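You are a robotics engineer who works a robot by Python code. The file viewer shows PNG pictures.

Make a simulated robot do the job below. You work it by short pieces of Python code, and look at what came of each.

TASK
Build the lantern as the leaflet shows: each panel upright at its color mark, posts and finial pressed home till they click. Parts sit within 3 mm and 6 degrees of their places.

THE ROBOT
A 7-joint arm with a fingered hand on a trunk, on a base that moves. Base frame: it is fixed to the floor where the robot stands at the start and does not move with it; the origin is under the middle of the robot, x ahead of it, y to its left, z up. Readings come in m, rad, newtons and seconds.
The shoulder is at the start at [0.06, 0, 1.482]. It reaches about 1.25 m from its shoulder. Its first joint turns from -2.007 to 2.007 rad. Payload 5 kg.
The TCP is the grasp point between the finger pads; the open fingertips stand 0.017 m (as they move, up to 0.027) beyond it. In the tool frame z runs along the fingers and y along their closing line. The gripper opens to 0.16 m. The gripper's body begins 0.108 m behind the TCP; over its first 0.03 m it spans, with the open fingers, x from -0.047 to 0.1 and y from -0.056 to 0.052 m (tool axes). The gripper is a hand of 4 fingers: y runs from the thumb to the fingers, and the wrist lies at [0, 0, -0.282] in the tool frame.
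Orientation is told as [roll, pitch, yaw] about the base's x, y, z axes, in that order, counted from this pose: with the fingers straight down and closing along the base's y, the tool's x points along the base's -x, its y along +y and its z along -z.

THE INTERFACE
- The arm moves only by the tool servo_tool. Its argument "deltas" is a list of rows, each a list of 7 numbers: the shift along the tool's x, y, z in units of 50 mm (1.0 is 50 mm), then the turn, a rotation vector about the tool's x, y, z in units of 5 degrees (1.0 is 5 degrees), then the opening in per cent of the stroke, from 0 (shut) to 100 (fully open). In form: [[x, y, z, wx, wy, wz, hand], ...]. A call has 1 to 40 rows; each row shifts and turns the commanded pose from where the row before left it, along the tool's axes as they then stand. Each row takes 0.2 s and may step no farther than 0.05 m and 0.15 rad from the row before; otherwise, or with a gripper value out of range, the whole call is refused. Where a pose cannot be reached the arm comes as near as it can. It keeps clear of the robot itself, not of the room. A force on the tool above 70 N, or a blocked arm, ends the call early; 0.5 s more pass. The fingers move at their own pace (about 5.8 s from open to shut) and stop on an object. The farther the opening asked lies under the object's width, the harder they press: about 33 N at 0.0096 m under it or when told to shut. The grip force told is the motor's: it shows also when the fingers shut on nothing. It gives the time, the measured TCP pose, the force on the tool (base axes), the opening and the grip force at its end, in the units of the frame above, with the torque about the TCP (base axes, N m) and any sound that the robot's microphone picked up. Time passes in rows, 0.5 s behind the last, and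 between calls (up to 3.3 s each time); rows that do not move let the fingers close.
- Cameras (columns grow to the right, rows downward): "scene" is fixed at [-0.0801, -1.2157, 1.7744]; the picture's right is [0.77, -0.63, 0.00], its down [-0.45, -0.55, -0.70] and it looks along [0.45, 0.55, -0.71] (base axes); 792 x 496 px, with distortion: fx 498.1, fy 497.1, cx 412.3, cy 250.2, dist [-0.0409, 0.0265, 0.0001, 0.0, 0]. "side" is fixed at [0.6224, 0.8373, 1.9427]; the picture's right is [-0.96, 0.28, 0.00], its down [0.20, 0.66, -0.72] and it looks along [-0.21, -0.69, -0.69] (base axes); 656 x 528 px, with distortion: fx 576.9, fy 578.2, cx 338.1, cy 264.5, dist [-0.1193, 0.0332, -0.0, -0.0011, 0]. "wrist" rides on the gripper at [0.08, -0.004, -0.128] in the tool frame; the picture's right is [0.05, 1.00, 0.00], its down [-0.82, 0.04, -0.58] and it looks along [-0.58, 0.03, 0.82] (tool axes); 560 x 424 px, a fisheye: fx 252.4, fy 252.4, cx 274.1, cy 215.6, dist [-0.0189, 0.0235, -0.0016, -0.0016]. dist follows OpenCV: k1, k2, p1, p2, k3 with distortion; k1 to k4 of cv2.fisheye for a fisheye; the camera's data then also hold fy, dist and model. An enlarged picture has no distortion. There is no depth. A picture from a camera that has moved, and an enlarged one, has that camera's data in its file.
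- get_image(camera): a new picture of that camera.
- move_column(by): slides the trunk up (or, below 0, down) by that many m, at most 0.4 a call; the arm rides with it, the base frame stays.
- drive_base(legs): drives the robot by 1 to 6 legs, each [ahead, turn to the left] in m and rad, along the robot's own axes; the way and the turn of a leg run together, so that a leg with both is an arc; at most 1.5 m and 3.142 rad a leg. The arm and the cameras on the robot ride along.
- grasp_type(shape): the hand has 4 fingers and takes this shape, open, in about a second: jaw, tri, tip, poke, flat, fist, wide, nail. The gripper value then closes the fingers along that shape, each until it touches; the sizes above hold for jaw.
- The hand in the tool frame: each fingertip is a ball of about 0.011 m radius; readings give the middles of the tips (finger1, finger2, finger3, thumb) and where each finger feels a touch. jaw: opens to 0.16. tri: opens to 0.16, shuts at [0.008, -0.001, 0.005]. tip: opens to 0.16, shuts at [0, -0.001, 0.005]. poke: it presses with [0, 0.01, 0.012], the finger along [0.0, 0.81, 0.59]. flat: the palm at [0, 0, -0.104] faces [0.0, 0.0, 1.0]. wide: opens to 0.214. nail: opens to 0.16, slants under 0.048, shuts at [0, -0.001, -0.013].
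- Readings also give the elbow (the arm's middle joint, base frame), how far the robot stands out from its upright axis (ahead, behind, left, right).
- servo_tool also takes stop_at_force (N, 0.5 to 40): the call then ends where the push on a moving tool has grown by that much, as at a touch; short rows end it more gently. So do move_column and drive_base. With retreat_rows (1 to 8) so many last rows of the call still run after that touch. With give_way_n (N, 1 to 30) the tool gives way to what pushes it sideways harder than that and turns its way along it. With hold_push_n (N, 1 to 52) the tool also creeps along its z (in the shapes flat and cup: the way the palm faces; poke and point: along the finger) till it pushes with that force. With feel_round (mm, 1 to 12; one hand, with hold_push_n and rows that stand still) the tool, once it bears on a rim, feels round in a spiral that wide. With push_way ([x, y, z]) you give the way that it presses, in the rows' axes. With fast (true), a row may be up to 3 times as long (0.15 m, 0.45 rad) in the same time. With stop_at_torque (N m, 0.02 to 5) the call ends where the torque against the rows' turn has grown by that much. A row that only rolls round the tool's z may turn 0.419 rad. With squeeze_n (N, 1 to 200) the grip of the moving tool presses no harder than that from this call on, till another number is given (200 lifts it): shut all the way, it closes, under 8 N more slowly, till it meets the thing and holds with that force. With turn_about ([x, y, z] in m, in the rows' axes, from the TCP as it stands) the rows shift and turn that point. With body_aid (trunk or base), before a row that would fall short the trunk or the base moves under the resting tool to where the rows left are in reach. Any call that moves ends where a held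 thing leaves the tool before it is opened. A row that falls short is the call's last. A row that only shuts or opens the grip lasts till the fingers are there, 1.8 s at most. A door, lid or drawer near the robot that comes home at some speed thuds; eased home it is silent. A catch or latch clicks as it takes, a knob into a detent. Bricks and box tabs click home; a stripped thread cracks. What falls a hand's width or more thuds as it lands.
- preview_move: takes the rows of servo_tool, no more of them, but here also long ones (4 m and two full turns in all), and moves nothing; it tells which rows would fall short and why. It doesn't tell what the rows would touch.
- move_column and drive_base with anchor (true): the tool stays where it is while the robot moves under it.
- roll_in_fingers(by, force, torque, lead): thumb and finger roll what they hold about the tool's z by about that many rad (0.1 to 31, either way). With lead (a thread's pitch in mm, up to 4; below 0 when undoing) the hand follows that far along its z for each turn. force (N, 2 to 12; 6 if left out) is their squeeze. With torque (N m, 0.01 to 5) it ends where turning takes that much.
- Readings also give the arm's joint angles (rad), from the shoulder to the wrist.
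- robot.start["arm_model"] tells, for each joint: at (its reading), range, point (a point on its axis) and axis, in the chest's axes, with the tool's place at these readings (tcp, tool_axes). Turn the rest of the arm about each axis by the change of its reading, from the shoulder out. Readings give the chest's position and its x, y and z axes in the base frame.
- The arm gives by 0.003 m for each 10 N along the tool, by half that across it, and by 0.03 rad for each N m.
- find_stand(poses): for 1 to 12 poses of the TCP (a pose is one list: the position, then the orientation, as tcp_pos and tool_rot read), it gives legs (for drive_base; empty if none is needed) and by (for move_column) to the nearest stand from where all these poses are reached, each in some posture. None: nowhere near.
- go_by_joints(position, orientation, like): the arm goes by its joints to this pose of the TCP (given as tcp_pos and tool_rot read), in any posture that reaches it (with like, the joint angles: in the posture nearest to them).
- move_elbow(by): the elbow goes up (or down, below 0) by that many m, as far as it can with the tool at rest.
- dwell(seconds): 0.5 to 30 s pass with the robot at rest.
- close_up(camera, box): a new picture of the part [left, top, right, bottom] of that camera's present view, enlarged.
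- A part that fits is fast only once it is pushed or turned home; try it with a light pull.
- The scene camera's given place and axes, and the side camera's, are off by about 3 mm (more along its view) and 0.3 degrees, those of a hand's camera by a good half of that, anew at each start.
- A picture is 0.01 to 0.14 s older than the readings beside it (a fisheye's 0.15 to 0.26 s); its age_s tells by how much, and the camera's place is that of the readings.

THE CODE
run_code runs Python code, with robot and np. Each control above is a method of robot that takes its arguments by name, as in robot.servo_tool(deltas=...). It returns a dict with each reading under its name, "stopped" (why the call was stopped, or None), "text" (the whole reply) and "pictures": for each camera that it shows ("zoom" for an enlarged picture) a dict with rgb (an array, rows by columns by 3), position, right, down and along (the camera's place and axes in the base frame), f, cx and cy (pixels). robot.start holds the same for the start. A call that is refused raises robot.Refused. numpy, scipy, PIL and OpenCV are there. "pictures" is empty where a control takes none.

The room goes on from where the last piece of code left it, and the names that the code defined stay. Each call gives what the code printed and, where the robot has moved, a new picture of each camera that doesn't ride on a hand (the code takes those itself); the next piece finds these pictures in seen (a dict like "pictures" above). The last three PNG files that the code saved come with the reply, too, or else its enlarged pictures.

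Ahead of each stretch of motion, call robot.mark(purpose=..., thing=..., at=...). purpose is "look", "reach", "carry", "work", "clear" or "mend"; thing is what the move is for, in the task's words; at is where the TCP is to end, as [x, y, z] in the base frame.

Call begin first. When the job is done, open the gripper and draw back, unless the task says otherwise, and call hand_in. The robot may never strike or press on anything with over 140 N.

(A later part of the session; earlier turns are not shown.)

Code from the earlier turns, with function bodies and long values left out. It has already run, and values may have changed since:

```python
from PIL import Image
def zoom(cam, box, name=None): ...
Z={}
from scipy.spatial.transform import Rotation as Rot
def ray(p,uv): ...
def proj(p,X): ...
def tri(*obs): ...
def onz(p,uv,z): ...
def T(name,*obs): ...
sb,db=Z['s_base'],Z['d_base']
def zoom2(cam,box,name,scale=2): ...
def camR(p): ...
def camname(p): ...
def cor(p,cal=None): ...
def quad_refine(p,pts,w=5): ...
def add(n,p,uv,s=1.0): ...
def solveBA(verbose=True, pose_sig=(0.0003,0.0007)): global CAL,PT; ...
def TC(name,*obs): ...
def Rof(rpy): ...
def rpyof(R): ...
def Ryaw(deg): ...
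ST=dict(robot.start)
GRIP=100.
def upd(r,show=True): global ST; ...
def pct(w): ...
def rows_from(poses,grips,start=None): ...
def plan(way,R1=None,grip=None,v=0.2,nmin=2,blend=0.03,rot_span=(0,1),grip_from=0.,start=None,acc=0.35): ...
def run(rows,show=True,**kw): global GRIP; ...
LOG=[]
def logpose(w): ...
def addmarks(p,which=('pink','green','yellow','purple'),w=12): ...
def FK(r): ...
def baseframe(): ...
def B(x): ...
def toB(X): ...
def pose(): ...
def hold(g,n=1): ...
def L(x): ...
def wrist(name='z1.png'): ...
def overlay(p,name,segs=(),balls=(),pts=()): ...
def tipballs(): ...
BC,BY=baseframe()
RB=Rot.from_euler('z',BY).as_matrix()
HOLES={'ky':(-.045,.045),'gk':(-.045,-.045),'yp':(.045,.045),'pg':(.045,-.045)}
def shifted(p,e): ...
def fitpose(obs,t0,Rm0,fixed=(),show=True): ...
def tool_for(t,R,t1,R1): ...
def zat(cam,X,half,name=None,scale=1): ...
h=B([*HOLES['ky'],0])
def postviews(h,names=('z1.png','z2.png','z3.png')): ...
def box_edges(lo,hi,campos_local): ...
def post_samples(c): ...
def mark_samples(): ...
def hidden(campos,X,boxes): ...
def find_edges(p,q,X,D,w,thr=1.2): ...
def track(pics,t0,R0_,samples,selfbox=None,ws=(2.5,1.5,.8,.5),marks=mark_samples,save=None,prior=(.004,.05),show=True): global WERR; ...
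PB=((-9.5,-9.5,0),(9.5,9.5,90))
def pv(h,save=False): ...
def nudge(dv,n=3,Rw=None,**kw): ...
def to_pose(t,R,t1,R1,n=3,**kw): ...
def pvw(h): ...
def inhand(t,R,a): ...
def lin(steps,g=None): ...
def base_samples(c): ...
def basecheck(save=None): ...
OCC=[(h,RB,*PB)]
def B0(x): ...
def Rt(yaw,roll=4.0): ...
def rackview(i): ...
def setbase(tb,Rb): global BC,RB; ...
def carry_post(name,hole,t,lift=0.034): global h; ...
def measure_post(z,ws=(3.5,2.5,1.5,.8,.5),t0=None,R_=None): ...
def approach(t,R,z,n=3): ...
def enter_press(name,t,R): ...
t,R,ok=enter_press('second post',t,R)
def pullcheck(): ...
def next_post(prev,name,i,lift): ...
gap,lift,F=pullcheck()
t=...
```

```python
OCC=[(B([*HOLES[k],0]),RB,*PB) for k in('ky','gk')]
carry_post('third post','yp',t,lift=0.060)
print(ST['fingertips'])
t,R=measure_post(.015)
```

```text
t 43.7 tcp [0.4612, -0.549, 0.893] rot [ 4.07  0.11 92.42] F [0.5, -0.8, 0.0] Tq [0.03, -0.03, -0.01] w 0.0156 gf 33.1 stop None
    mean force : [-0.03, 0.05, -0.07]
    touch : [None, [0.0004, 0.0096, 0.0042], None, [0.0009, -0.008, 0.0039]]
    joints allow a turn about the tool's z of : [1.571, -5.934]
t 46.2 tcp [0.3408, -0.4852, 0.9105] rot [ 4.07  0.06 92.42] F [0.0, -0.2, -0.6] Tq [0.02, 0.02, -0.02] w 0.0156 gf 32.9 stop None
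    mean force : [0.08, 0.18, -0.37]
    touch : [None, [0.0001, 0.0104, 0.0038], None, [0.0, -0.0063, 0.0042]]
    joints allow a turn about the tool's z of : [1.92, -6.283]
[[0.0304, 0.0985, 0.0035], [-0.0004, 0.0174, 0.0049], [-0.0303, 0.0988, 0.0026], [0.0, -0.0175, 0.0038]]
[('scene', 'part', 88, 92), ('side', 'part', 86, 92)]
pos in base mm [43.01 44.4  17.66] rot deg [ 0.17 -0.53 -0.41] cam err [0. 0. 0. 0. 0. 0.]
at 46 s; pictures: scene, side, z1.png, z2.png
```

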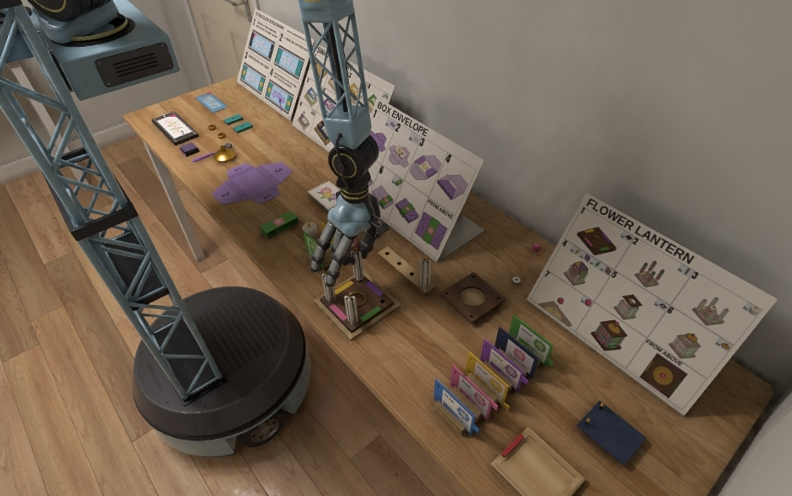

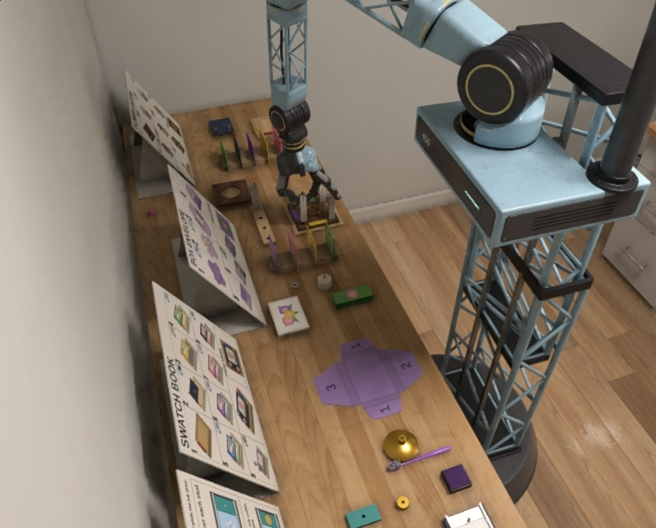

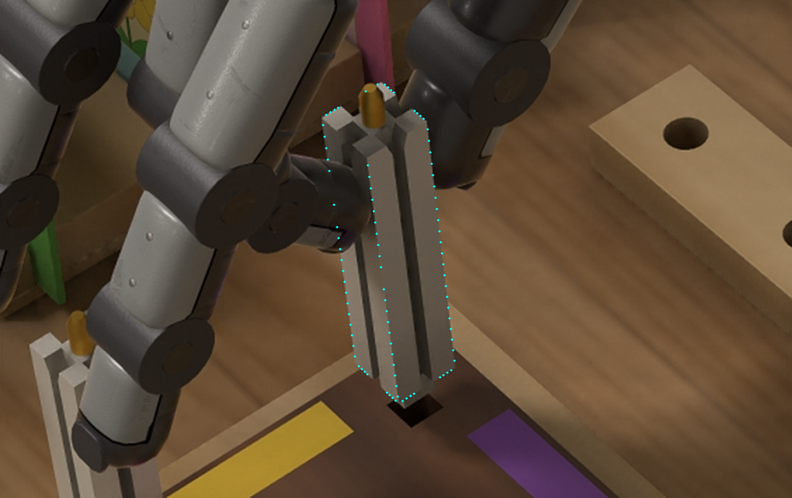

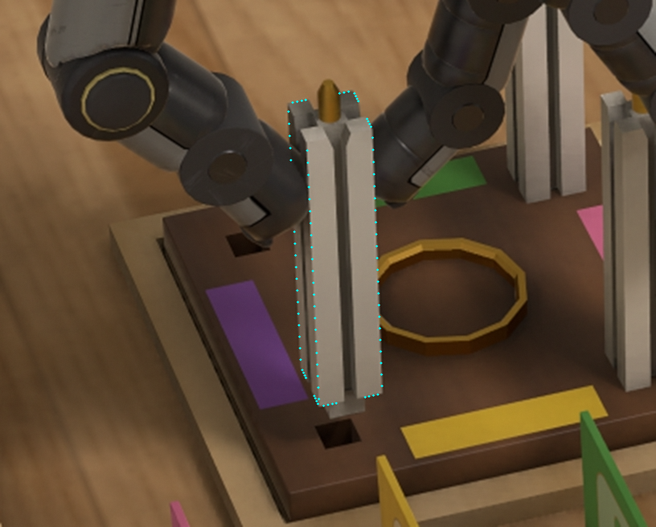

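```python
def seat(name,t,R):
    approach(t,R,.0110); t,R=measure_post(.011)
    err=np.abs((h-t-R@[0,0,-.0085])[:2]).max(); print('err',err)
    if err>.0008: return t,R,False
    return enter_press(name,t,R)
t,R,ok=seat('third post',t,R); print(ok)
```

```text
t 47.2 tcp [0.3425, -0.4851, 0.9036] rot [ 4.07  0.11 92.42] F [-0.9, -0.3, 0.1] Tq [0.02, 0.01, 0.0] w 0.0156 gf 33.2 stop None
    touch : [None, [-0.0002, 0.0112, 0.0036], None, [-0.0002, -0.007, 0.004]]
    joints allow a turn about the tool's z of : [1.92, -6.283]
[('scene', 'part', 86, 92), ('side', 'part', 82, 92)]
pos in base mm [44.92 44.54 11.46] rot deg [ 0.1  -0.53 -0.44] cam err [0. 0. 0. 0. 0. 0.]
err 0.00043996971977514635
t 48.5 tcp [0.3435, -0.4845, 0.8973] rot [ 4.07  0.06 92.42] F [0.2, 0.4, 0.1] Tq [0.01, 0.02, 0.05] w 0.0156 gf 32.6 stop None
    touch : [None, [-0.0002, 0.01, 0.0041], None, [0.0, -0.0062, 0.0034]]
    joints allow a turn about the tool's z of : [1.92, -6.283]
[('scene', 'part', 86, 90), ('side', 'part', 88, 92)]
pos in base mm [44.98 45.31  6.07] rot deg [ 0.11 -0.54 -0.19] cam err [0. 0. 0. 0. 0. 0.]
t 50.3 tcp [0.3445, -0.4844, 0.8898] rot [ 4.07  0.11 92.42] F [0.0, 1.3, 20.8] Tq [0.0, 0.04, 0.03] w 0.0162 gf 32.6 stop None
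    touch : [None, [-0.0002, 0.0115, 0.0037], None, [0.0002, -0.0068, 0.0034]]
    joints allow a turn about the tool's z of : [1.92, -6.283]
    heard : snap
[('scene', 'part', 87, 89), ('side', 'part', 87, 93)]
pos in base mm [45.01 45.3  -0.32] rot deg [ 0.15  0.03 -0.32] cam err [0. 0. 0. 0. 0. 0.]
True
at 50 s; pictures: scene, side, z1.png, z2.png
```

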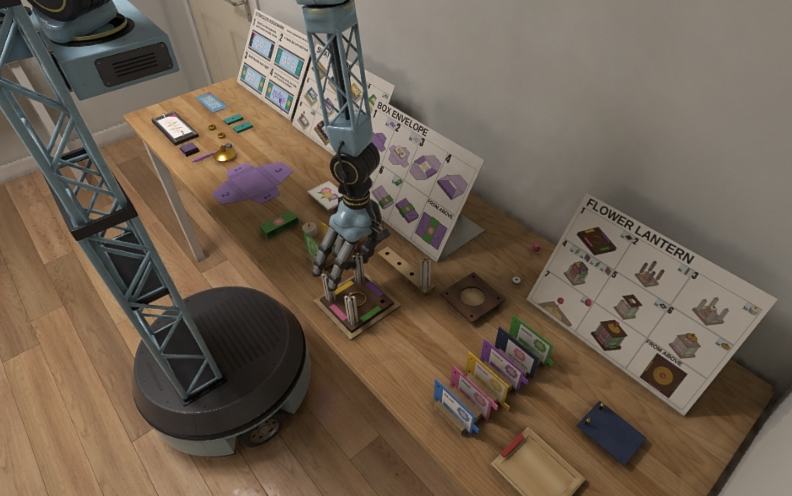

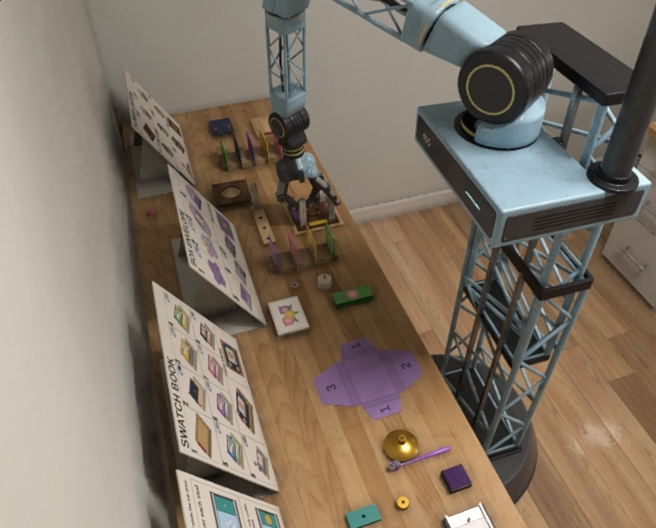

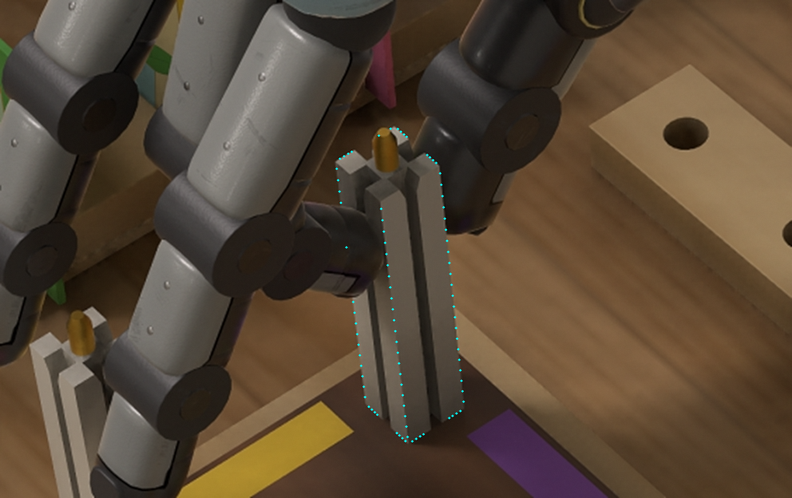

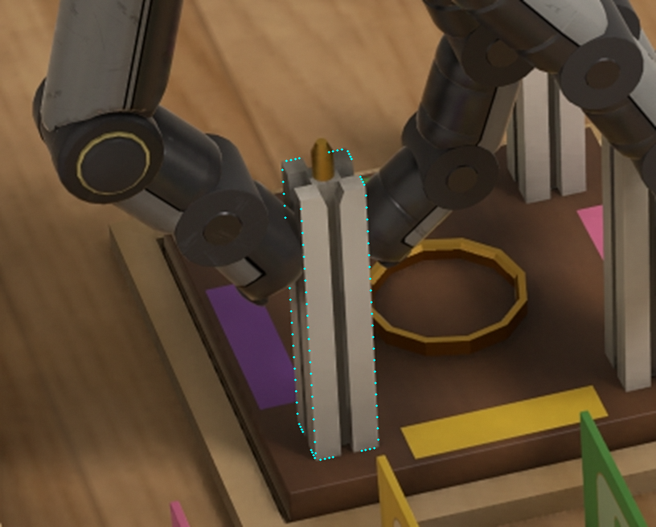

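```python
gap,lift,F=pullcheck()
if gap<0.4 and F<-0.6: t=next_post('third post','fourth post',3,lift)
```

```text
t 51.6 tcp [0.3431, -0.4843, 0.8934] rot [ 4.07  0.06 92.53] F [-0.4, 0.4, -0.9] Tq [-0.02, 0.0, 0.02] w 0.0159 gf 33.1 stop None
    mean force : [0.44, -0.14, -1.13]
    touch : [None, [0.0, 0.0096, 0.0038], None, [0.0, -0.0078, 0.0035]]
    joints allow a turn about the tool's z of : [1.92, -6.283]
[('scene', 'part', 88, 92), ('side', 'part', 85, 93)]
pos in base mm [44.86 45.8   0.19] rot deg [ 0.09 -0.19 -0.13] cam err [0. 0. 0. 0. 0. 0.]
[('scene', 'part', 152, 152), ('side', 'part', 81, 89)]
pos in base mm [-0.03  0.37  0.39] rot deg [-0.03 -0.12  0.18] cam err [0. 0. 0. 0. 0. 0.]
gap mm -0.2772446852223724 lift 0.18937414920705553 F [0.44, -0.14, -1.13]
t 53.5 tcp [0.3432, -0.4843, 0.8938] rot [ 4.07  0.06 92.42] F [-0.3, 0.8, -0.8] Tq [0.0, 0.01, -0.03] w 0.0338 gf 0.2 stop None
    joints allow a turn about the tool's z of : [1.92, -6.283]
t 56.3 tcp [0.4648, -0.5998, 0.893] rot [ 4.07  0.06 92.42] F [-0.5, 0.1, 0.7] Tq [0.03, 0.05, 0.02] w 0.0338 gf 0.1 stop None
    joints allow a turn about the tool's z of : [1.571, -5.934]
[('scene', 'part', 152, 152), ('side', 'part', 105, 105)]
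pos in base mm [0.11 0.35 0.1 ] rot deg [0.01 0.07 0.15] cam err [0. 0. 0. 0. 0. 0.]
tcp-g [ 1.8475  0.2553 -0.253 ]
at 56 s; pictures: scene, side, z1.png, z2.png, z3.png
```

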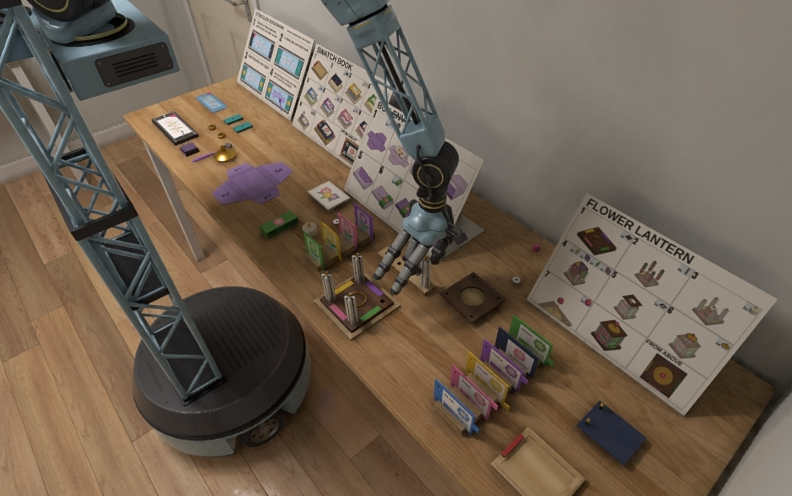

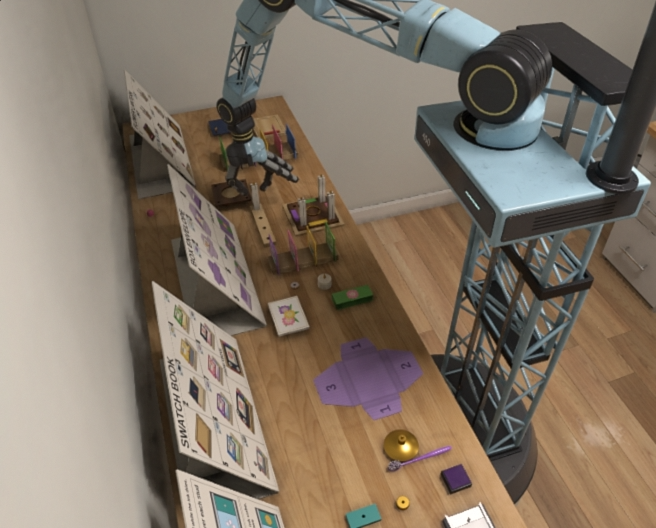

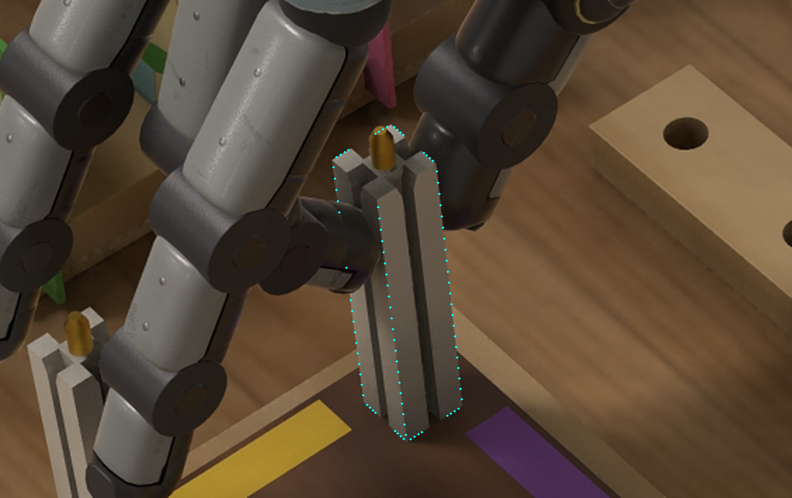

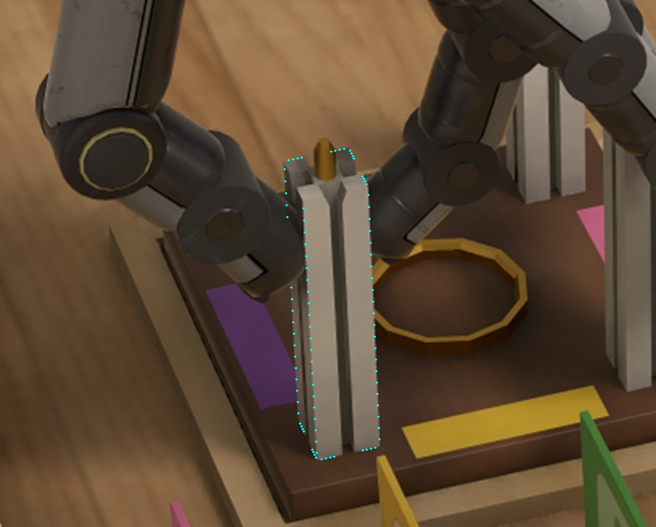

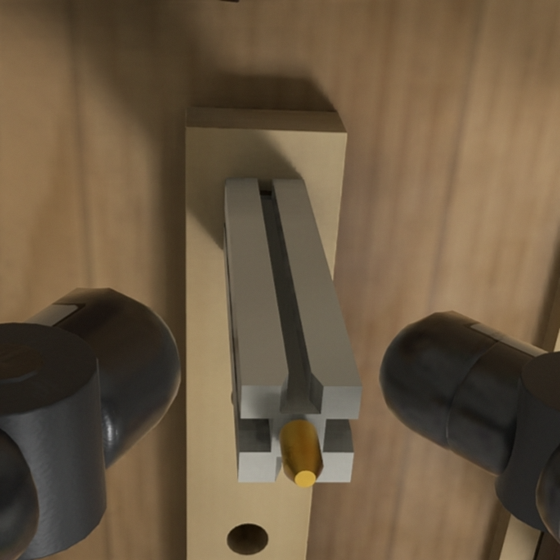

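```python
def reading():
    p1,R1=np.array(ST['tcp_pos'],float),Rof(ST['tool_rot']); p2,R2=FK(ST)
    return (p1+p2)/2, Rot.from_matrix([R1,R2]).mean().as_matrix()
EST=reading(); NEST=1
def pose(): return EST[0].copy(),EST[1].copy()
def run(rows,show=True,**kw):
    global GRIP,EST,NEST
    for i in range(0,len(rows),40):
        part=rows[i:i+40]
        r=robot.servo_tool(deltas=part,**kw); GRIP=part[-1][6]; upd(r,show)
        p,Q=EST
        for row in part: p=p+Q@np.array(row[:3])*.05; Q=Q@Rot.from_rotvec(np.radians(5*np.array(row[3:6]))).as_matrix()
        pm,Qm=reading()
        if r['stopped'] or any(k in kw for k in('hold_push_n','give_way_n','turn_about')): EST=(pm,Qm); NEST=1
        elif np.linalg.norm(r['contact_force'])>2.5: EST=(p,Q)
        elif np.linalg.norm(pm-p)>.004: print('EST jump',(pm-p)*1000); EST=(pm,Qm); NEST=1
        else:
            NEST+=1; k=max(1/NEST,.2); EST=(p+k*(pm-p),Q@Rot.from_rotvec(k*Rot.from_matrix(Q.T@Qm).as_rotvec()).as_matrix())
        if r['stopped']: break
    return r
OCC=[(B([*HOLES[k],0]),RB,*PB) for k in('ky','gk','yp')]
run(lin([[-.0017,0,0]],0)+hold(0,1))
h=B([*HOLES['pg'],0]); P0,Q0=pose(); P1=P0+(h+[0,0,.015]-t)
robot.mark(purpose='carry',thing='fourth post',at=L(P1-[0,0,.015]))
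zt=P0[2]+.06
run(plan([[P0[0],P0[1],zt],[P1[0],P1[1],zt],P1],v=0.2,blend=0.017)+hold(0,2))
t,R=measure_post(.015)
```

```text
t 57.2 tcp [0.463, -0.5987, 0.8917] rot [ 4.07  0.06 92.42] F [0.0, -0.4, -0.4] Tq [0.02, 0.01, 0.02] w 0.0163 gf 0.0 stop None
    touch : [None, [0.0005, 0.0094, 0.0058], None, [0.0007, -0.0084, 0.0044]]
    joints allow a turn about the tool's z of : [1.571, -5.934]
t 59.7 tcp [0.3453, -0.5745, 0.9079] rot [ 4.07  0.06 92.42] F [-0.1, -0.6, 0.2] Tq [-0.02, -0.05, 0.01] w 0.0141 gf 33.2 stop None
    mean force : [-0.05, -0.04, -0.64]
    touch : [None, [0.0004, 0.0086, 0.0048], None, [0.0007, -0.0085, 0.0041]]
    joints allow a turn about the tool's z of : [1.92, -5.934]
[('scene', 'part', 84, 92), ('side', 'part', 82, 85)]
pos in base mm [ 43.62 -45.88  15.73] rot deg [-0.02  0.12 -0.38] cam err [0. 0. 0. 0. 0. 0.]
at 60 s; pictures: scene, side, z1.png, z2.png
```

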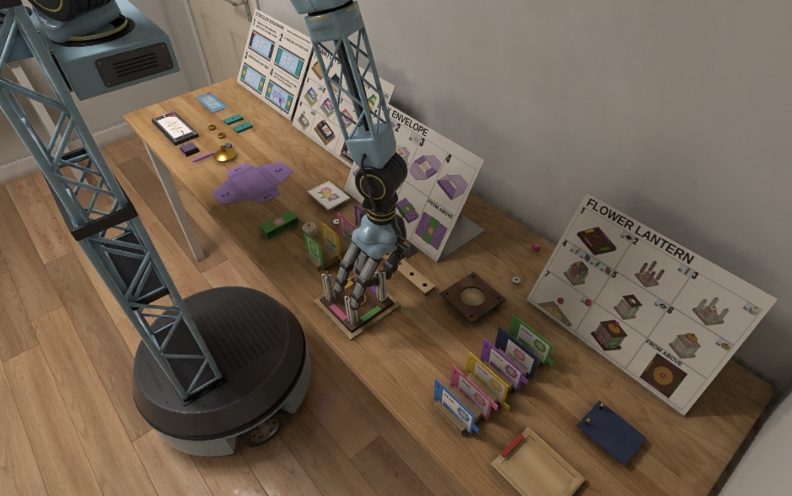

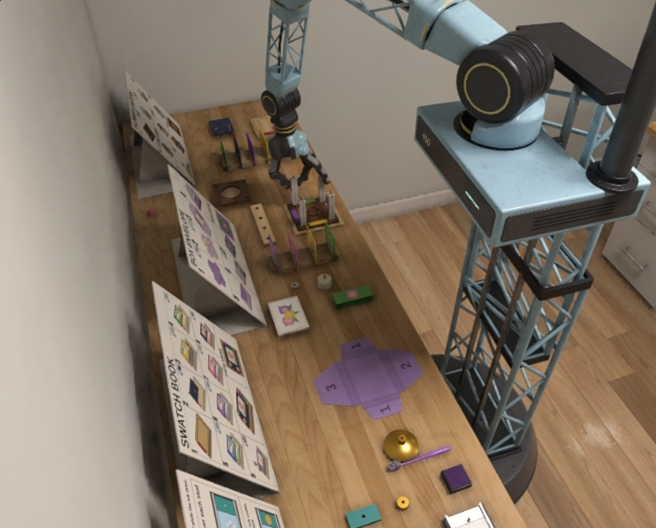

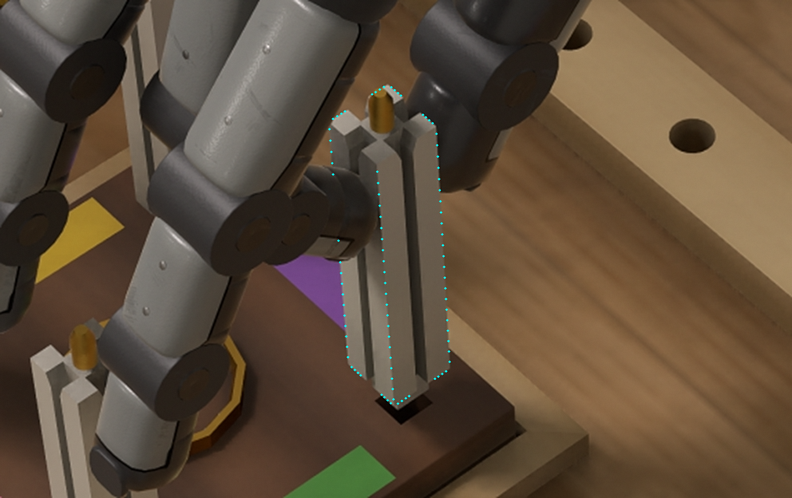

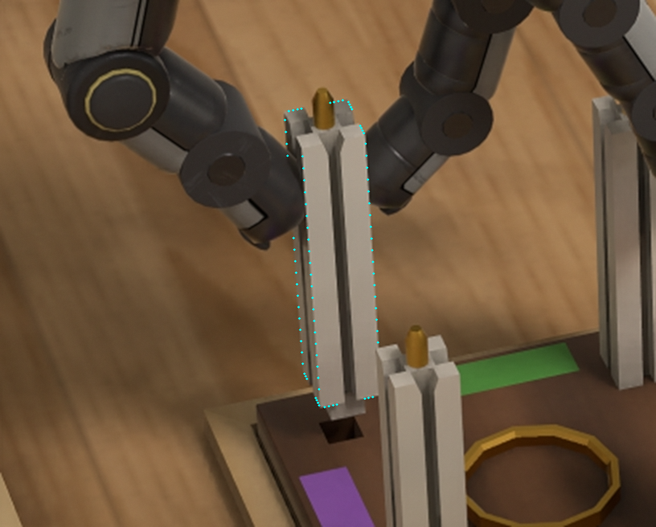

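```python
t,R,ok=seat('fourth post',t,R); print(ok)
if ok: gap,lift,F=pullcheck()
```

```text
t 60.8 tcp [0.348, -0.5724, 0.9035] rot [ 4.07  0.11 92.42] F [-0.3, 0.3, -0.1] Tq [-0.02, 0.0, -0.02] w 0.0141 gf 33.9 stop None
    touch : [None, [-0.0001, 0.0096, 0.0044], None, [-0.0001, -0.0095, 0.0049]]
    joints allow a turn about the tool's z of : [1.92, -5.934]
[('scene', 'part', 86, 90), ('side', 'part', 88, 93)]
pos in base mm [ 46.11 -43.75  11.96] rot deg [-0.02  0.11 -0.46] cam err [0. 0. 0. 0. 0. 0.]
err 0.0012979216697052906
False
at 61 s; pictures: scene, side, z1.png, z2.png
```

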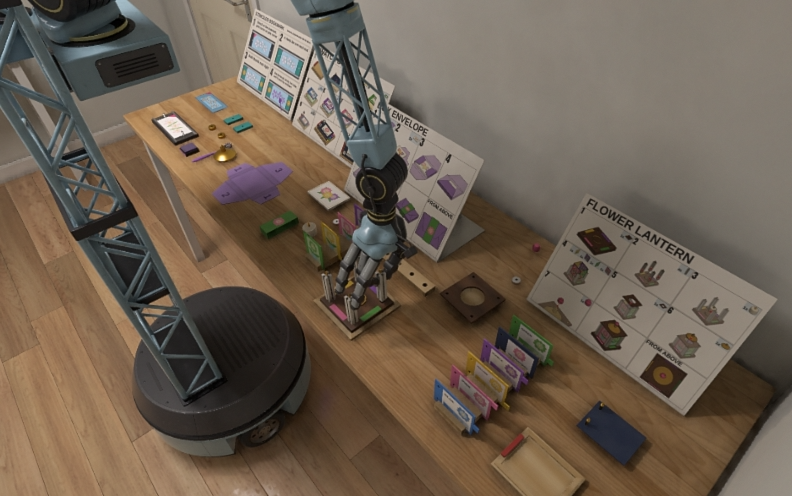

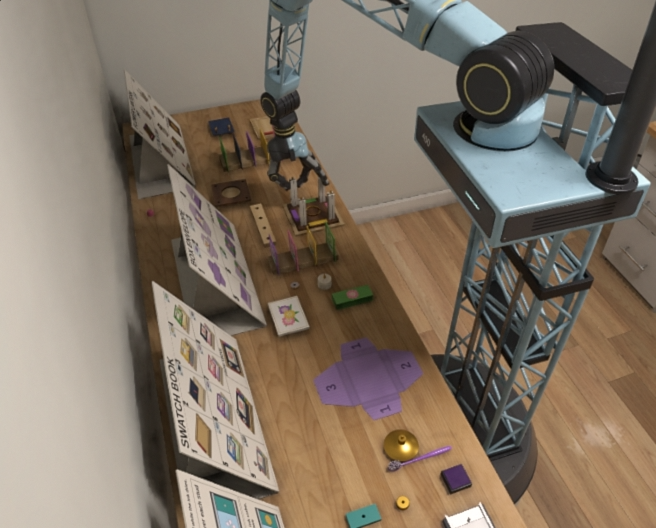

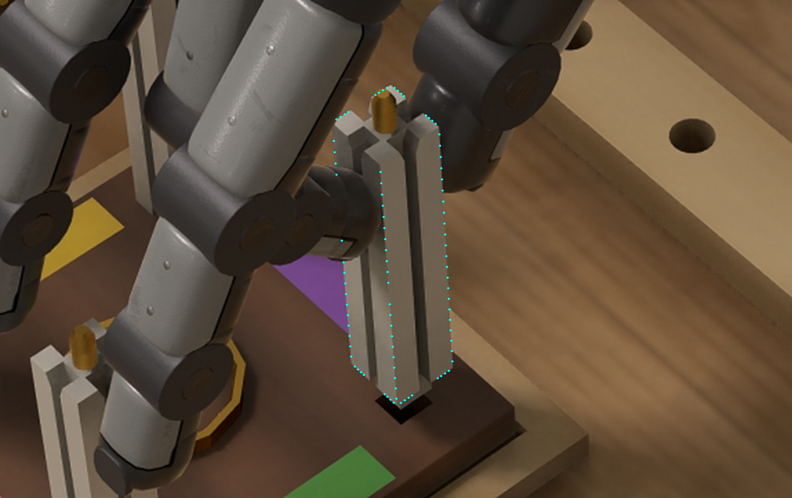

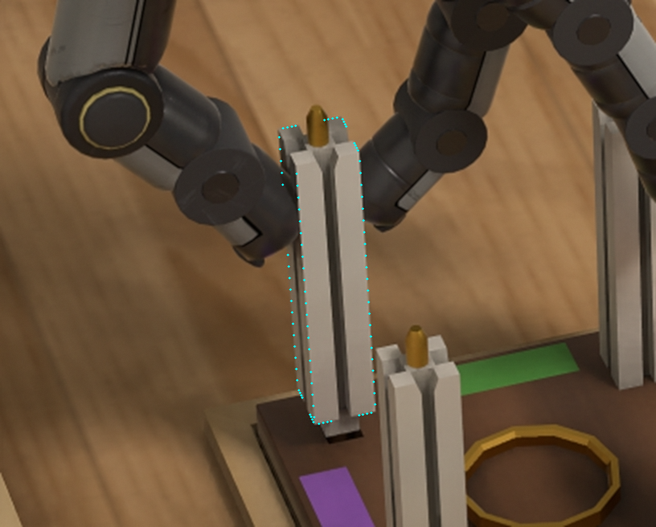

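```python
def seat(name,t,R,z=.011):
    approach(t,R,z); t,R=measure_post(z)
    err=np.abs((h-t-R@[0,0,-.0085])[:2]).max(); print('err',err)
    if err>.0008: return t,R,False
    return enter_press(name,t,R)
t,R,ok=seat('fourth post',t,R,.0102); print(ok)
if ok: gap,lift,F=pullcheck()
```

```text
t 61.9 tcp [0.3461, -0.5747, 0.9018] rot [ 4.07  0.06 92.42] F [0.2, -0.1, 0.2] Tq [0.0, 0.02, -0.03] w 0.0141 gf 33.4 stop None
    touch : [None, [0.0, 0.0094, 0.0053], None, [0.0001, -0.0092, 0.0036]]
    joints allow a turn about the tool's z of : [1.92, -5.934]
[('scene', 'part', 85, 92), ('side', 'part', 84, 87)]
pos in base mm [ 44.45 -45.53   9.2 ] rot deg [-0.01  0.09 -0.43] cam err [0. 0. 0. 0. 0. 0.]
err 0.0005575050394362315
t 63.3 tcp [0.3471, -0.5743, 0.8951] rot [ 4.07  0.06 92.42] F [0.1, -0.6, -0.1] Tq [0.01, 0.03, 0.05] w 0.0144 gf 32.6 stop None
    touch : [None, [-0.0006, 0.0091, 0.0055], None, [0.0006, -0.0094, 0.0044]]
    joints allow a turn about the tool's z of : [1.92, -5.934]
[('scene', 'part', 87, 91), ('side', 'part', 90, 92)]
pos in base mm [ 45.17 -45.35   3.83] rot deg [ 0.18  0.08 -0.36] cam err [0. 0. 0. 0. 0. 0.]
t 65.2 tcp [0.3464, -0.5727, 0.891] rot [ 4.07  0.11 92.42] F [-0.4, 3.5, 15.8] Tq [0.02, 0.05, -0.01] w 0.0149 gf 32.5 stop None
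    touch : [None, [-0.0002, 0.0087, 0.0045], None, [-0.0007, -0.0097, 0.0033]]
    joints allow a turn about the tool's z of : [1.92, -5.934]
    heard : snap
[('scene', 'part', 86, 89), ('side', 'part', 83, 85)]
pos in base mm [ 44.98 -45.21  -0.25] rot deg [ 0.25  0.01 -0.48] cam err [0. 0. 0. 0. 0. 0.]
True
t 66.4 tcp [0.3456, -0.5735, 0.8926] rot [ 4.07  0.06 92.42] F [-0.6, 0.2, -1.5] Tq [-0.02, 0.0, -0.03] w 0.0145 gf 32.9 stop None
    mean force : [-0.34, 0.22, -1.12]
    touch : [None, [-0.0001, 0.0083, 0.0054], None, [0.0002, -0.0084, 0.0031]]
    joints allow a turn about the tool's z of : [1.92, -5.934]
[('scene', 'part', 86, 90), ('side', 'part', 82, 84)]
pos in base mm [ 44.92 -45.61   0.4 ] rot deg [ 0.02 -0.26 -0.54] cam err [0. 0. 0. 0. 0. 0.]
[('scene', 'part', 100, 107), ('side', 'part', 106, 106)]
pos in base mm [ 0.13 -0.47  0.45] rot deg [ 0.02 -0.3  -0.21] cam err [0. 0. 0. 0. 0. 0.]
gap mm -0.26976520184666575 lift 0.4012351556913485 F [-0.34, 0.22, -1.12]
at 66 s; pictures: scene, side, z1.png, z2.png
```

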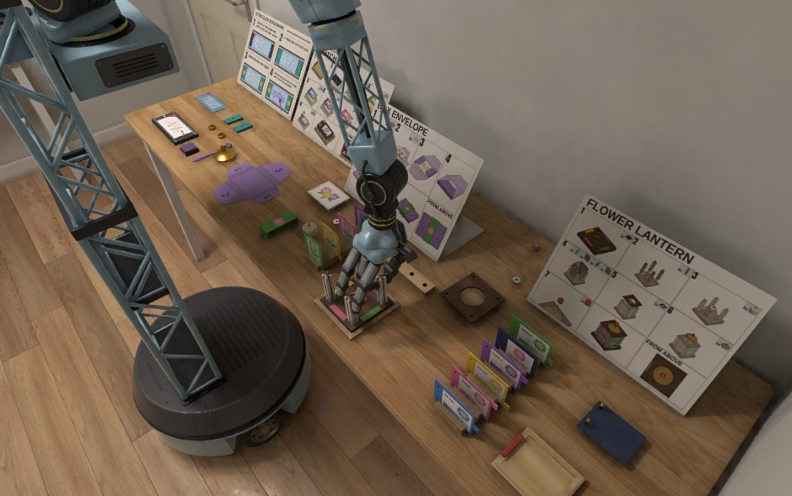

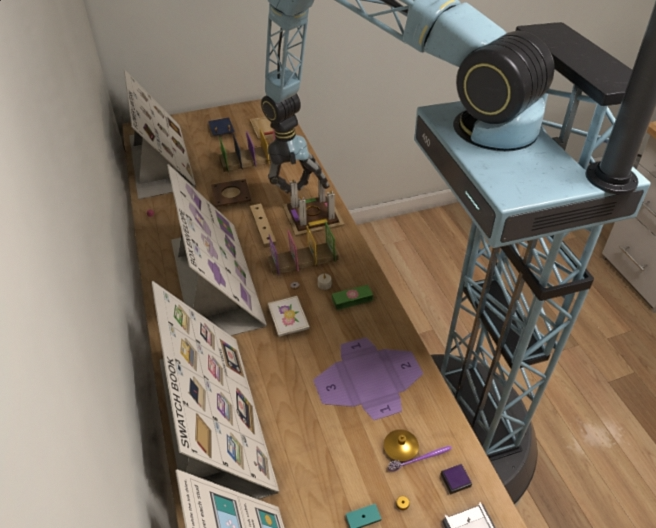

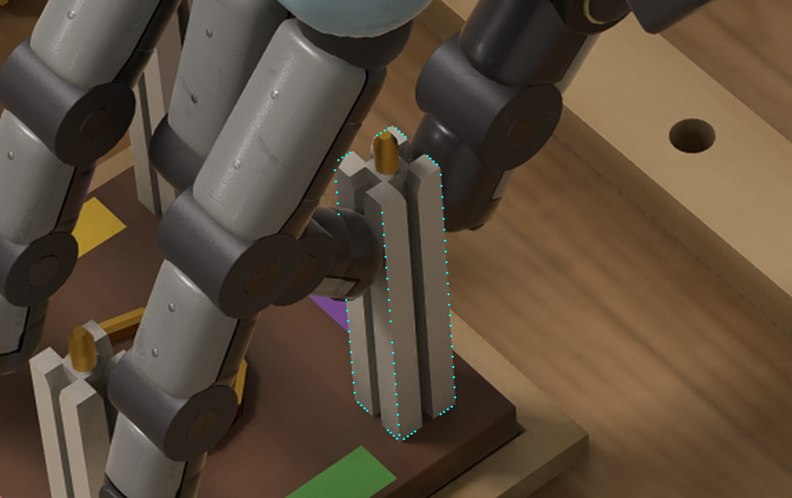

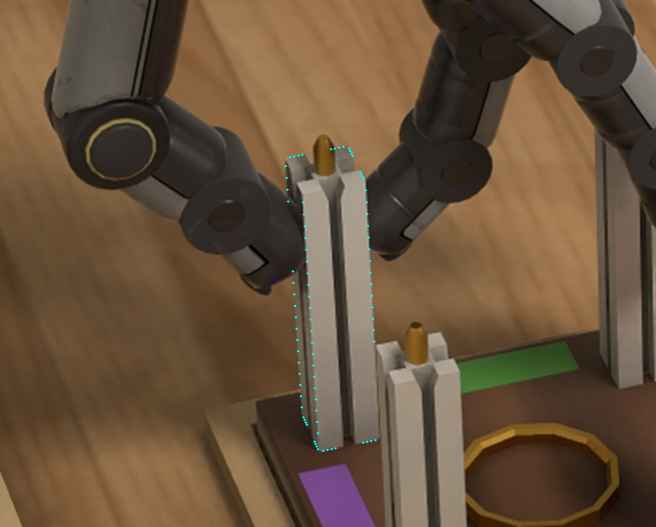

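```python
P,Q=reading(); print(ST['fingertips'])
pts=[P+Q@np.array(v) for v in([.05,.11,.02],[-.05,.11,.02],[.05,-.07,-.14],[-.05,-.07,-.14],[.05,.06,-.14],[-.05,.06,-.14],[0,-.05,.02])]
hs=zat('scene',pts,2,'z1.png',2); hd=zat('side',pts,2,'z2.png',2); HP=(P,Q)
c0=PT['flame']
cs=zat('scene',[c0,c0-[0,0,.045]],14,None,1); cd=zat('side',[c0,c0-[0,0,.045]],14,None,1)
im=Image.new('RGB',(792+656,528)); im.paste(Image.fromarray(cs['rgb']),(0,0)); im.paste(Image.fromarray(cd['rgb']),(792,0)); im.save('z3.png')
```

```text
[[0.0298, 0.0951, 0.0044], [0.0005, 0.0157, 0.0061], [-0.0292, 0.0946, 0.0042], [-0.0006, -0.0177, 0.003]]
at 66 s; pictures: z1.png, z2.png, z3.png
```

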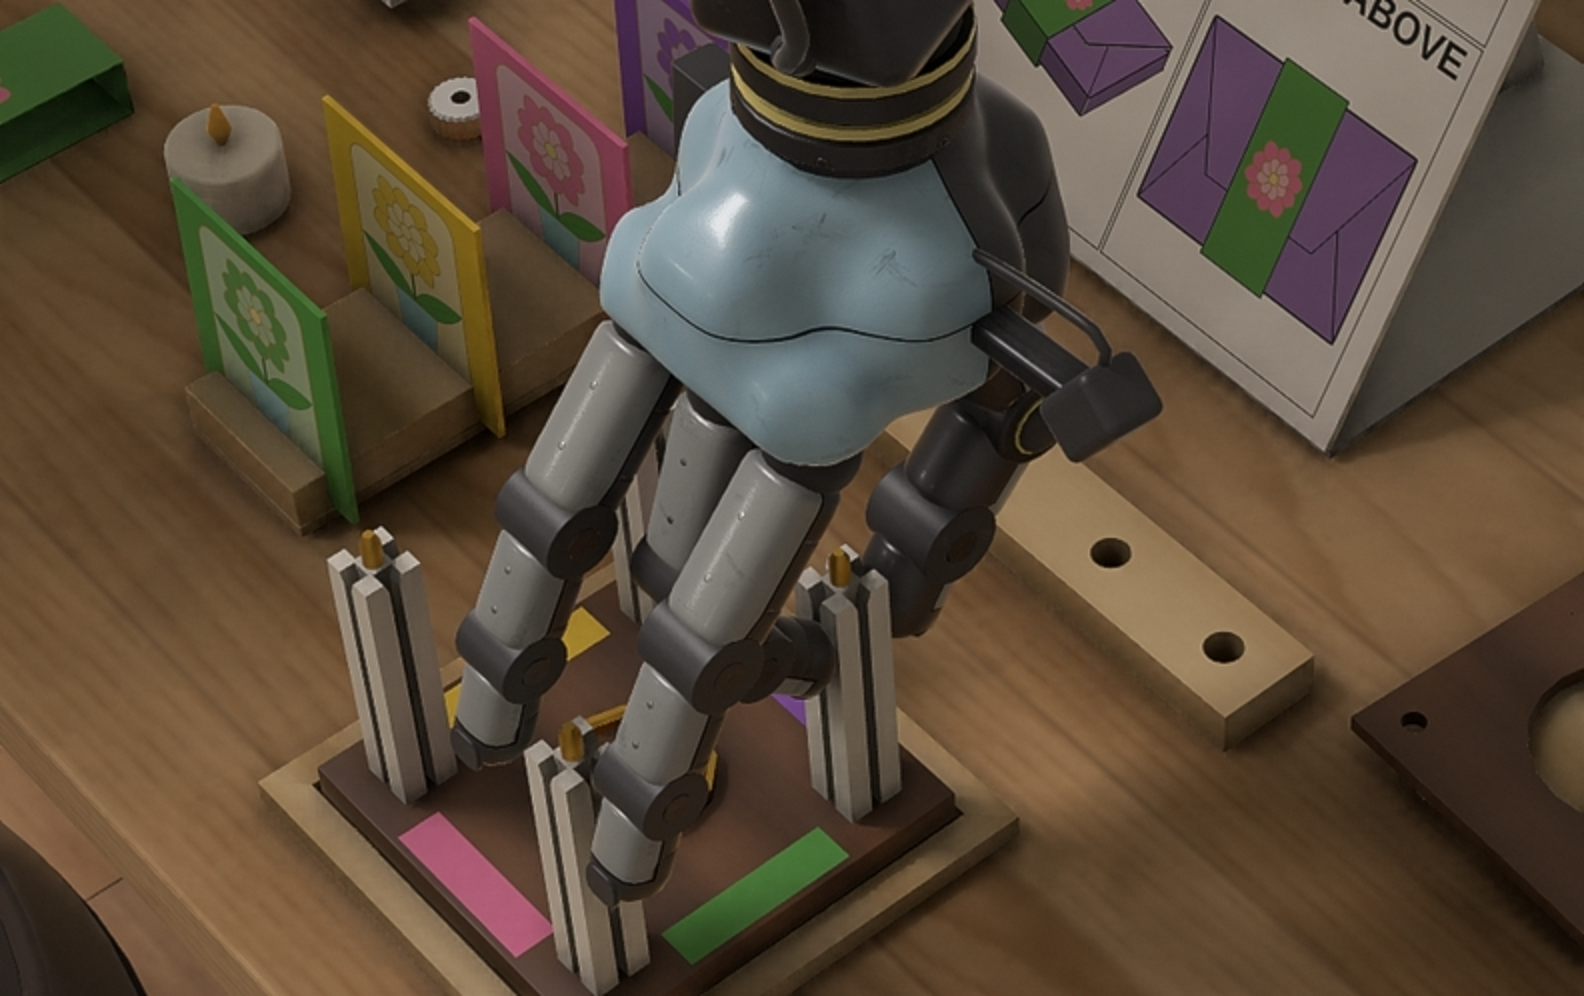

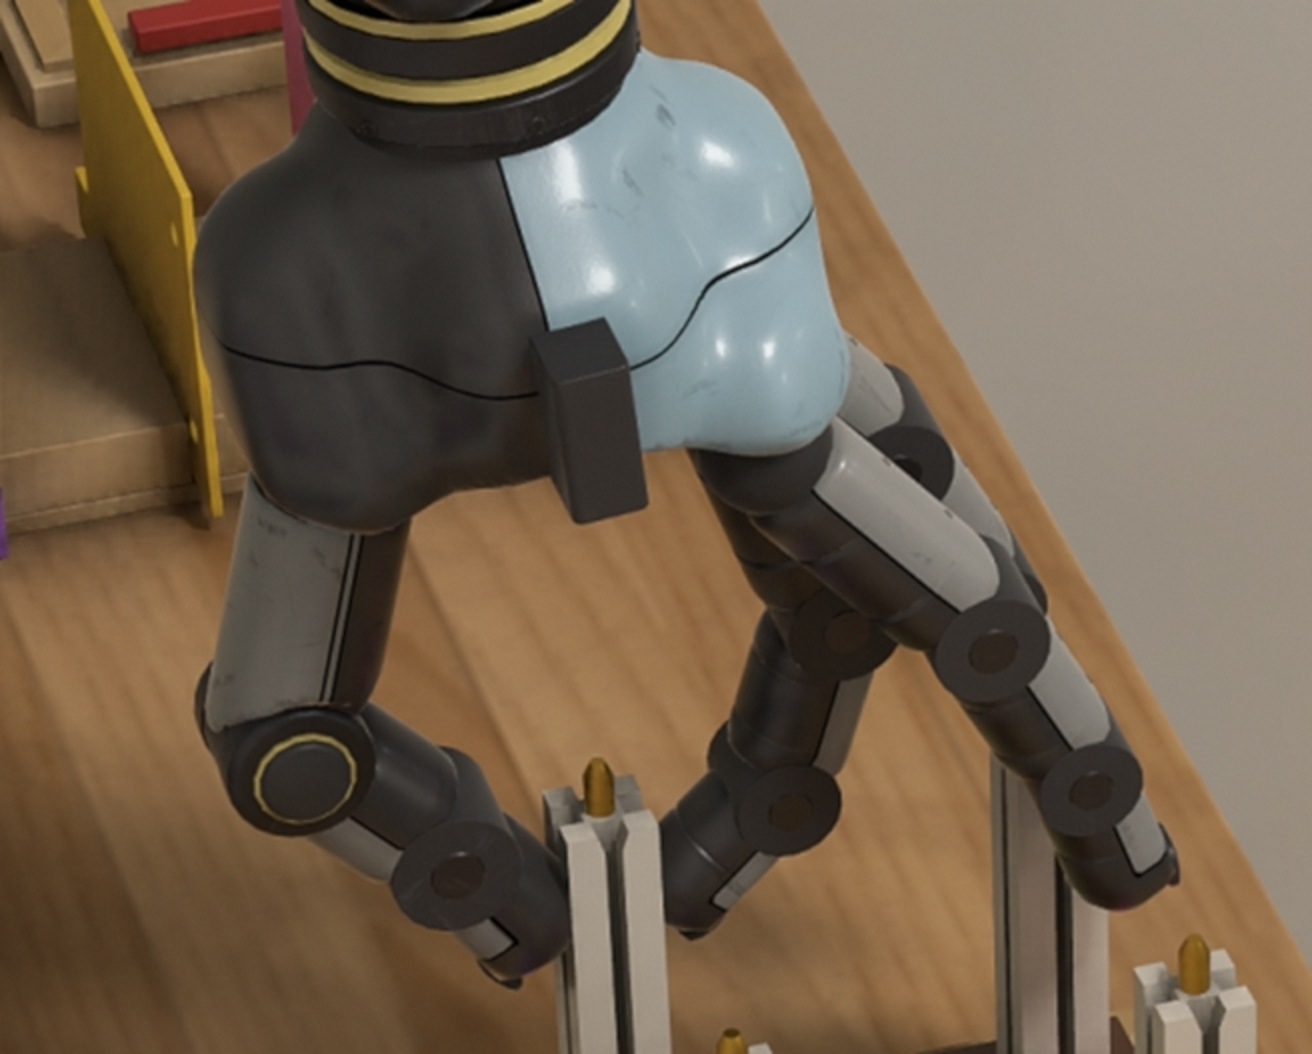

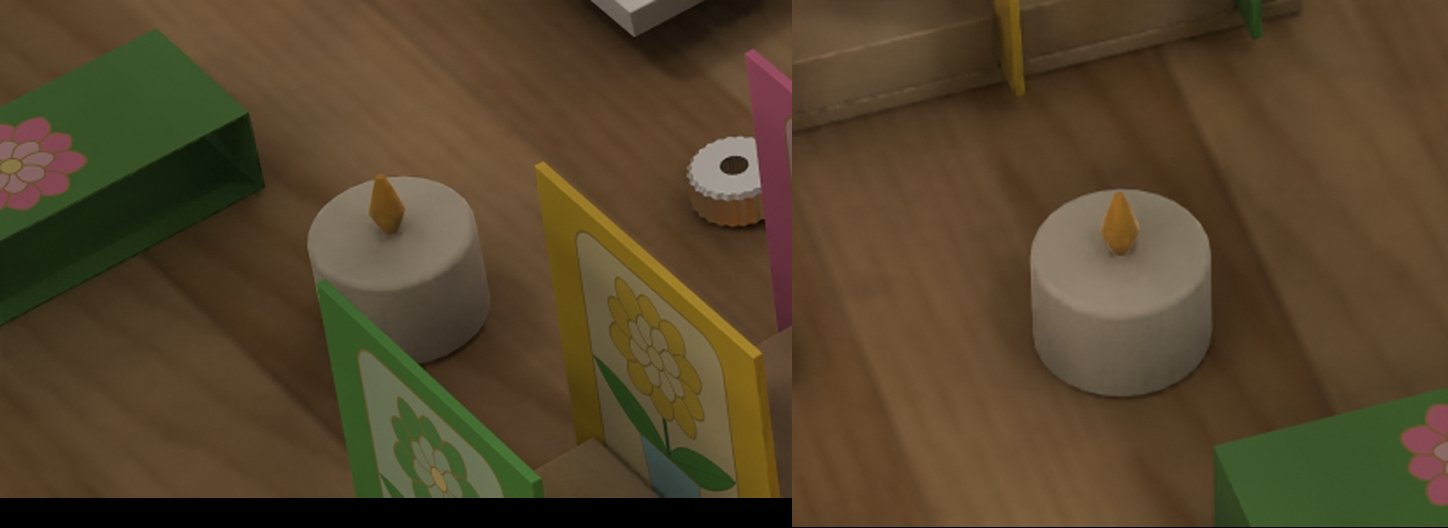

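```python
def ontool(p,uv,x,PQ):
    P,Q=PQ; o,d=ray(cor(p),uv); o=Q.T@(o-P); d=Q.T@d; return ((o+d*(x-o[0])/d[0])*1000).round(1)
for n,uv,x in [('f3 PIP',(993,650),-.043),('f3 PIP rim',(1050,640),-.043),('f3 DIP',(1091,790),-.042),('f3 DIP rim',(1142,781),-.042),('f2 PIP',(848,632),-.013),('f2 DIP',(790,811),-.012),('th MCP',(305,778),-.016),('th IP',(458,876),-.014),('knuckle',(765,455),-.03),('f3 prox under',(850,605),-.03),('f3 prox top',(915,475),-.03),('tip3',(1113,855),-.03)]:
    print(n,ontool(hd,uv,x,HP))
for n,uv,x in [('f1 PIP',(731,677),.043),('f1 DIP',(676,808),.042),('f3 PIP',(584,542),-.017),('f3 DIP',(536,670),-.018)]:
    print(n,ontool(hs,uv,x,HP))
PQ1=(LOG[0][0],LOG[0][1])
for n,uv,x in [('open f3 PIP',(458,328),-.043),('open f3 DIP',(525,374),-.042),('open knuckle',(343,248),-.03),('f2 PIP',(400,318),-.013),('f2 DIP',(379,398),-.012),('th MCP',(104,379),-.016),('th IP',(158,437),-.014)]:
    print(n,ontool(Z['d_hand1'],uv,x,PQ1))
ct=TC('candle top',(cs,(390,232)),(cd,(1120-792,251))); TC('flame',(cs,(380,176)),(cd,(1120-792,194)))
print('dia',np.linalg.norm(onz(cor(cd),(1031-792,262),ct[2])-onz(cor(cd),(1211-792,256),ct[2])))
o,d_=ray(cor(cd),(1122-792,396)); hd_=d_[:2]/np.linalg.norm(d_[:2]); k=((ct[:2]-o[:2])@hd_-.019)/np.linalg.norm(d_[:2]); print('table z',(o+k*d_))
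TC('sleeve corner',(cs,(248,113)),(cd,(1214-792,446)))
print('ring', [ (toB(onz(cor(sb),uv,BC[2]+.005))*1000).round(1) for uv in((315,214),(437,207))], TC('ring v',(sb,(322,186)),(db,(384,252))))
```

```text
f3 PIP [-43.   70.8 -60.4]
f3 PIP rim [-43.   81.9 -59.3]
f3 DIP [-42.   87.  -22.1]
f3 DIP rim [-42.   97.2 -21.1]
f2 PIP [-13.   50.5 -50.5]
f2 DIP [-12.   35.  -12.4]
th MCP [-16.  -56.7 -51.4]
th IP [-14.  -31.  -18.9]
knuckle [ -30.    35.3 -106.2]
f3 prox under [-30.   47.7 -68.9]
f3 prox top [-30.   62.9 -93.7]
tip3 [-30.   93.1   3.7]
f1 PIP [ 43.   70.4 -57.2]
f1 DIP [ 42.   87.7 -19.5]
f3 PIP [-17.   71.3 -58.5]
f3 DIP [-18.   87.5 -20.6]
open f3 PIP [-43.   79.1 -64.7]
open f3 DIP [-42.  106.9 -33.5]
open knuckle [ -30.    36.7 -105.8]
f2 PIP [-13.   61.7 -53.3]
f2 DIP [-12.   50.  -13.6]
th MCP [-16.  -65.  -55.2]
th IP [-14.  -46.1 -18.8]
candle top [ 0.3437 -0.2328  0.8245] res mm [ 0.1 -0.   0. ]
flame [ 0.3437 -0.2329  0.8415] res mm [-0.1  0.  -0. ]
dia 0.03792744738072721
table z [ 0.3489 -0.2146  0.8002]
sleeve corner [ 0.34   -0.1747  0.8228] res mm [ 0. -0.  0.]
ring v [ 0.287  -0.5094  0.8237] res mm [-2.   0.7 -0.3]
ring [array([-19. ,  13.8,   5. ]), array([ 19.1, -15.8,   5. ])] [ 0.287  -0.5094  0.8237]
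at 66 s; pictures: none, as the robot has not moved
```

```python
TZ=0.800
g=np.array([ct[0]-0.0004,ct[1],TZ+0.0245])
P,_=pose()
rows=plan([[P[0],P[1],BC[2]+.15],[g[0],g[1],BC[2]+.135],g+[0,0,.004]],Rt(90,0),pct(0.054),v=0.24,blend=0.03,rot_span=(.12,.7),grip_from=.05)
pv_=robot.preview_move(deltas=rows)['text']; print(pv_)
if pv_.startswith('every'):
    robot.mark(purpose='clear',thing='fourth post',at=L(h+[0,0,.13]))
    run(lin([[0,0,-.0006]])+hold(pct(0.034),1))
    robot.mark(purpose='reach',thing='candle',at=L(g))
    P,_=pose()
    run(plan([[P[0],P[1],BC[2]+.15],[g[0],g[1],BC[2]+.135],g+[0,0,.004]],Rt(90,0),pct(0.054),v=0.24,blend=0.03,rot_span=(.12,.7),grip_from=.05)+hold(pct(.054)))
    setbase(*basecheck()); OCC=[(B([*HOLES[k],0]),RB,*PB) for k in HOLES]
    a=zoom2('wrist',[195,130,355,260],None); overlay(a,'z1.png',balls=tipballs(),pts=[ct,PT['flame']])
    overlay(zat('side',[c0,c0-[0,0,.045]],25),'z2.png',balls=tipballs(),pts=[ct])
    overlay(zat('scene',[c0,c0-[0,0,.045]],22),'z3.png',balls=tipballs(),pts=[ct])
    print((pose()[0]-g)*1000,(reading()[0]-g)*1000,ST['fingertips'])
```

```text
every row is in reach
fingertips at the last pose, as now bent (base frame): [[0.25, -0.268, 0.824], [0.327, -0.234, 0.822], [0.247, -0.208, 0.823], [0.361, -0.232, 0.826]]
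t 68.3 tcp [0.3457, -0.5737, 0.8924] rot [ 4.07  0.11 92.42] F [0.1, -0.6, -0.5] Tq [0.02, 0.01, 0.0] w 0.0356 gf 0.1 stop None
    joints allow a turn about the tool's z of : [1.92, -5.934]
t 72.3 tcp [0.3438, -0.2332, 0.8288] rot [-0.29  0.06 92.59] F [0.0, 0.3, 0.5] Tq [0.0, 0.02, -0.01] w 0.0545 gf 0.2 stop None
    joints allow a turn about the tool's z of : [2.269, -4.887]
[('scene', 'part', 137, 137), ('side', 'part', 46, 51)]
pos in base mm [ 0.27 -0.61  0.01] rot deg [-0.09  0.02 -0.27] cam err [0. 0. 0. 0. 0. 0.]
[ 0.0535 -0.0144  4.1473] [ 0.2676 -0.0719  4.7366] [[0.0301, 0.124, -0.0142], [-0.0005, 0.0375, 0.0057], [-0.03, 0.1213, -0.0119], [-0.0001, -0.0402, 0.0037]]
at 72 s; pictures: scene, side, z1.png, z2.png, z3.png
```

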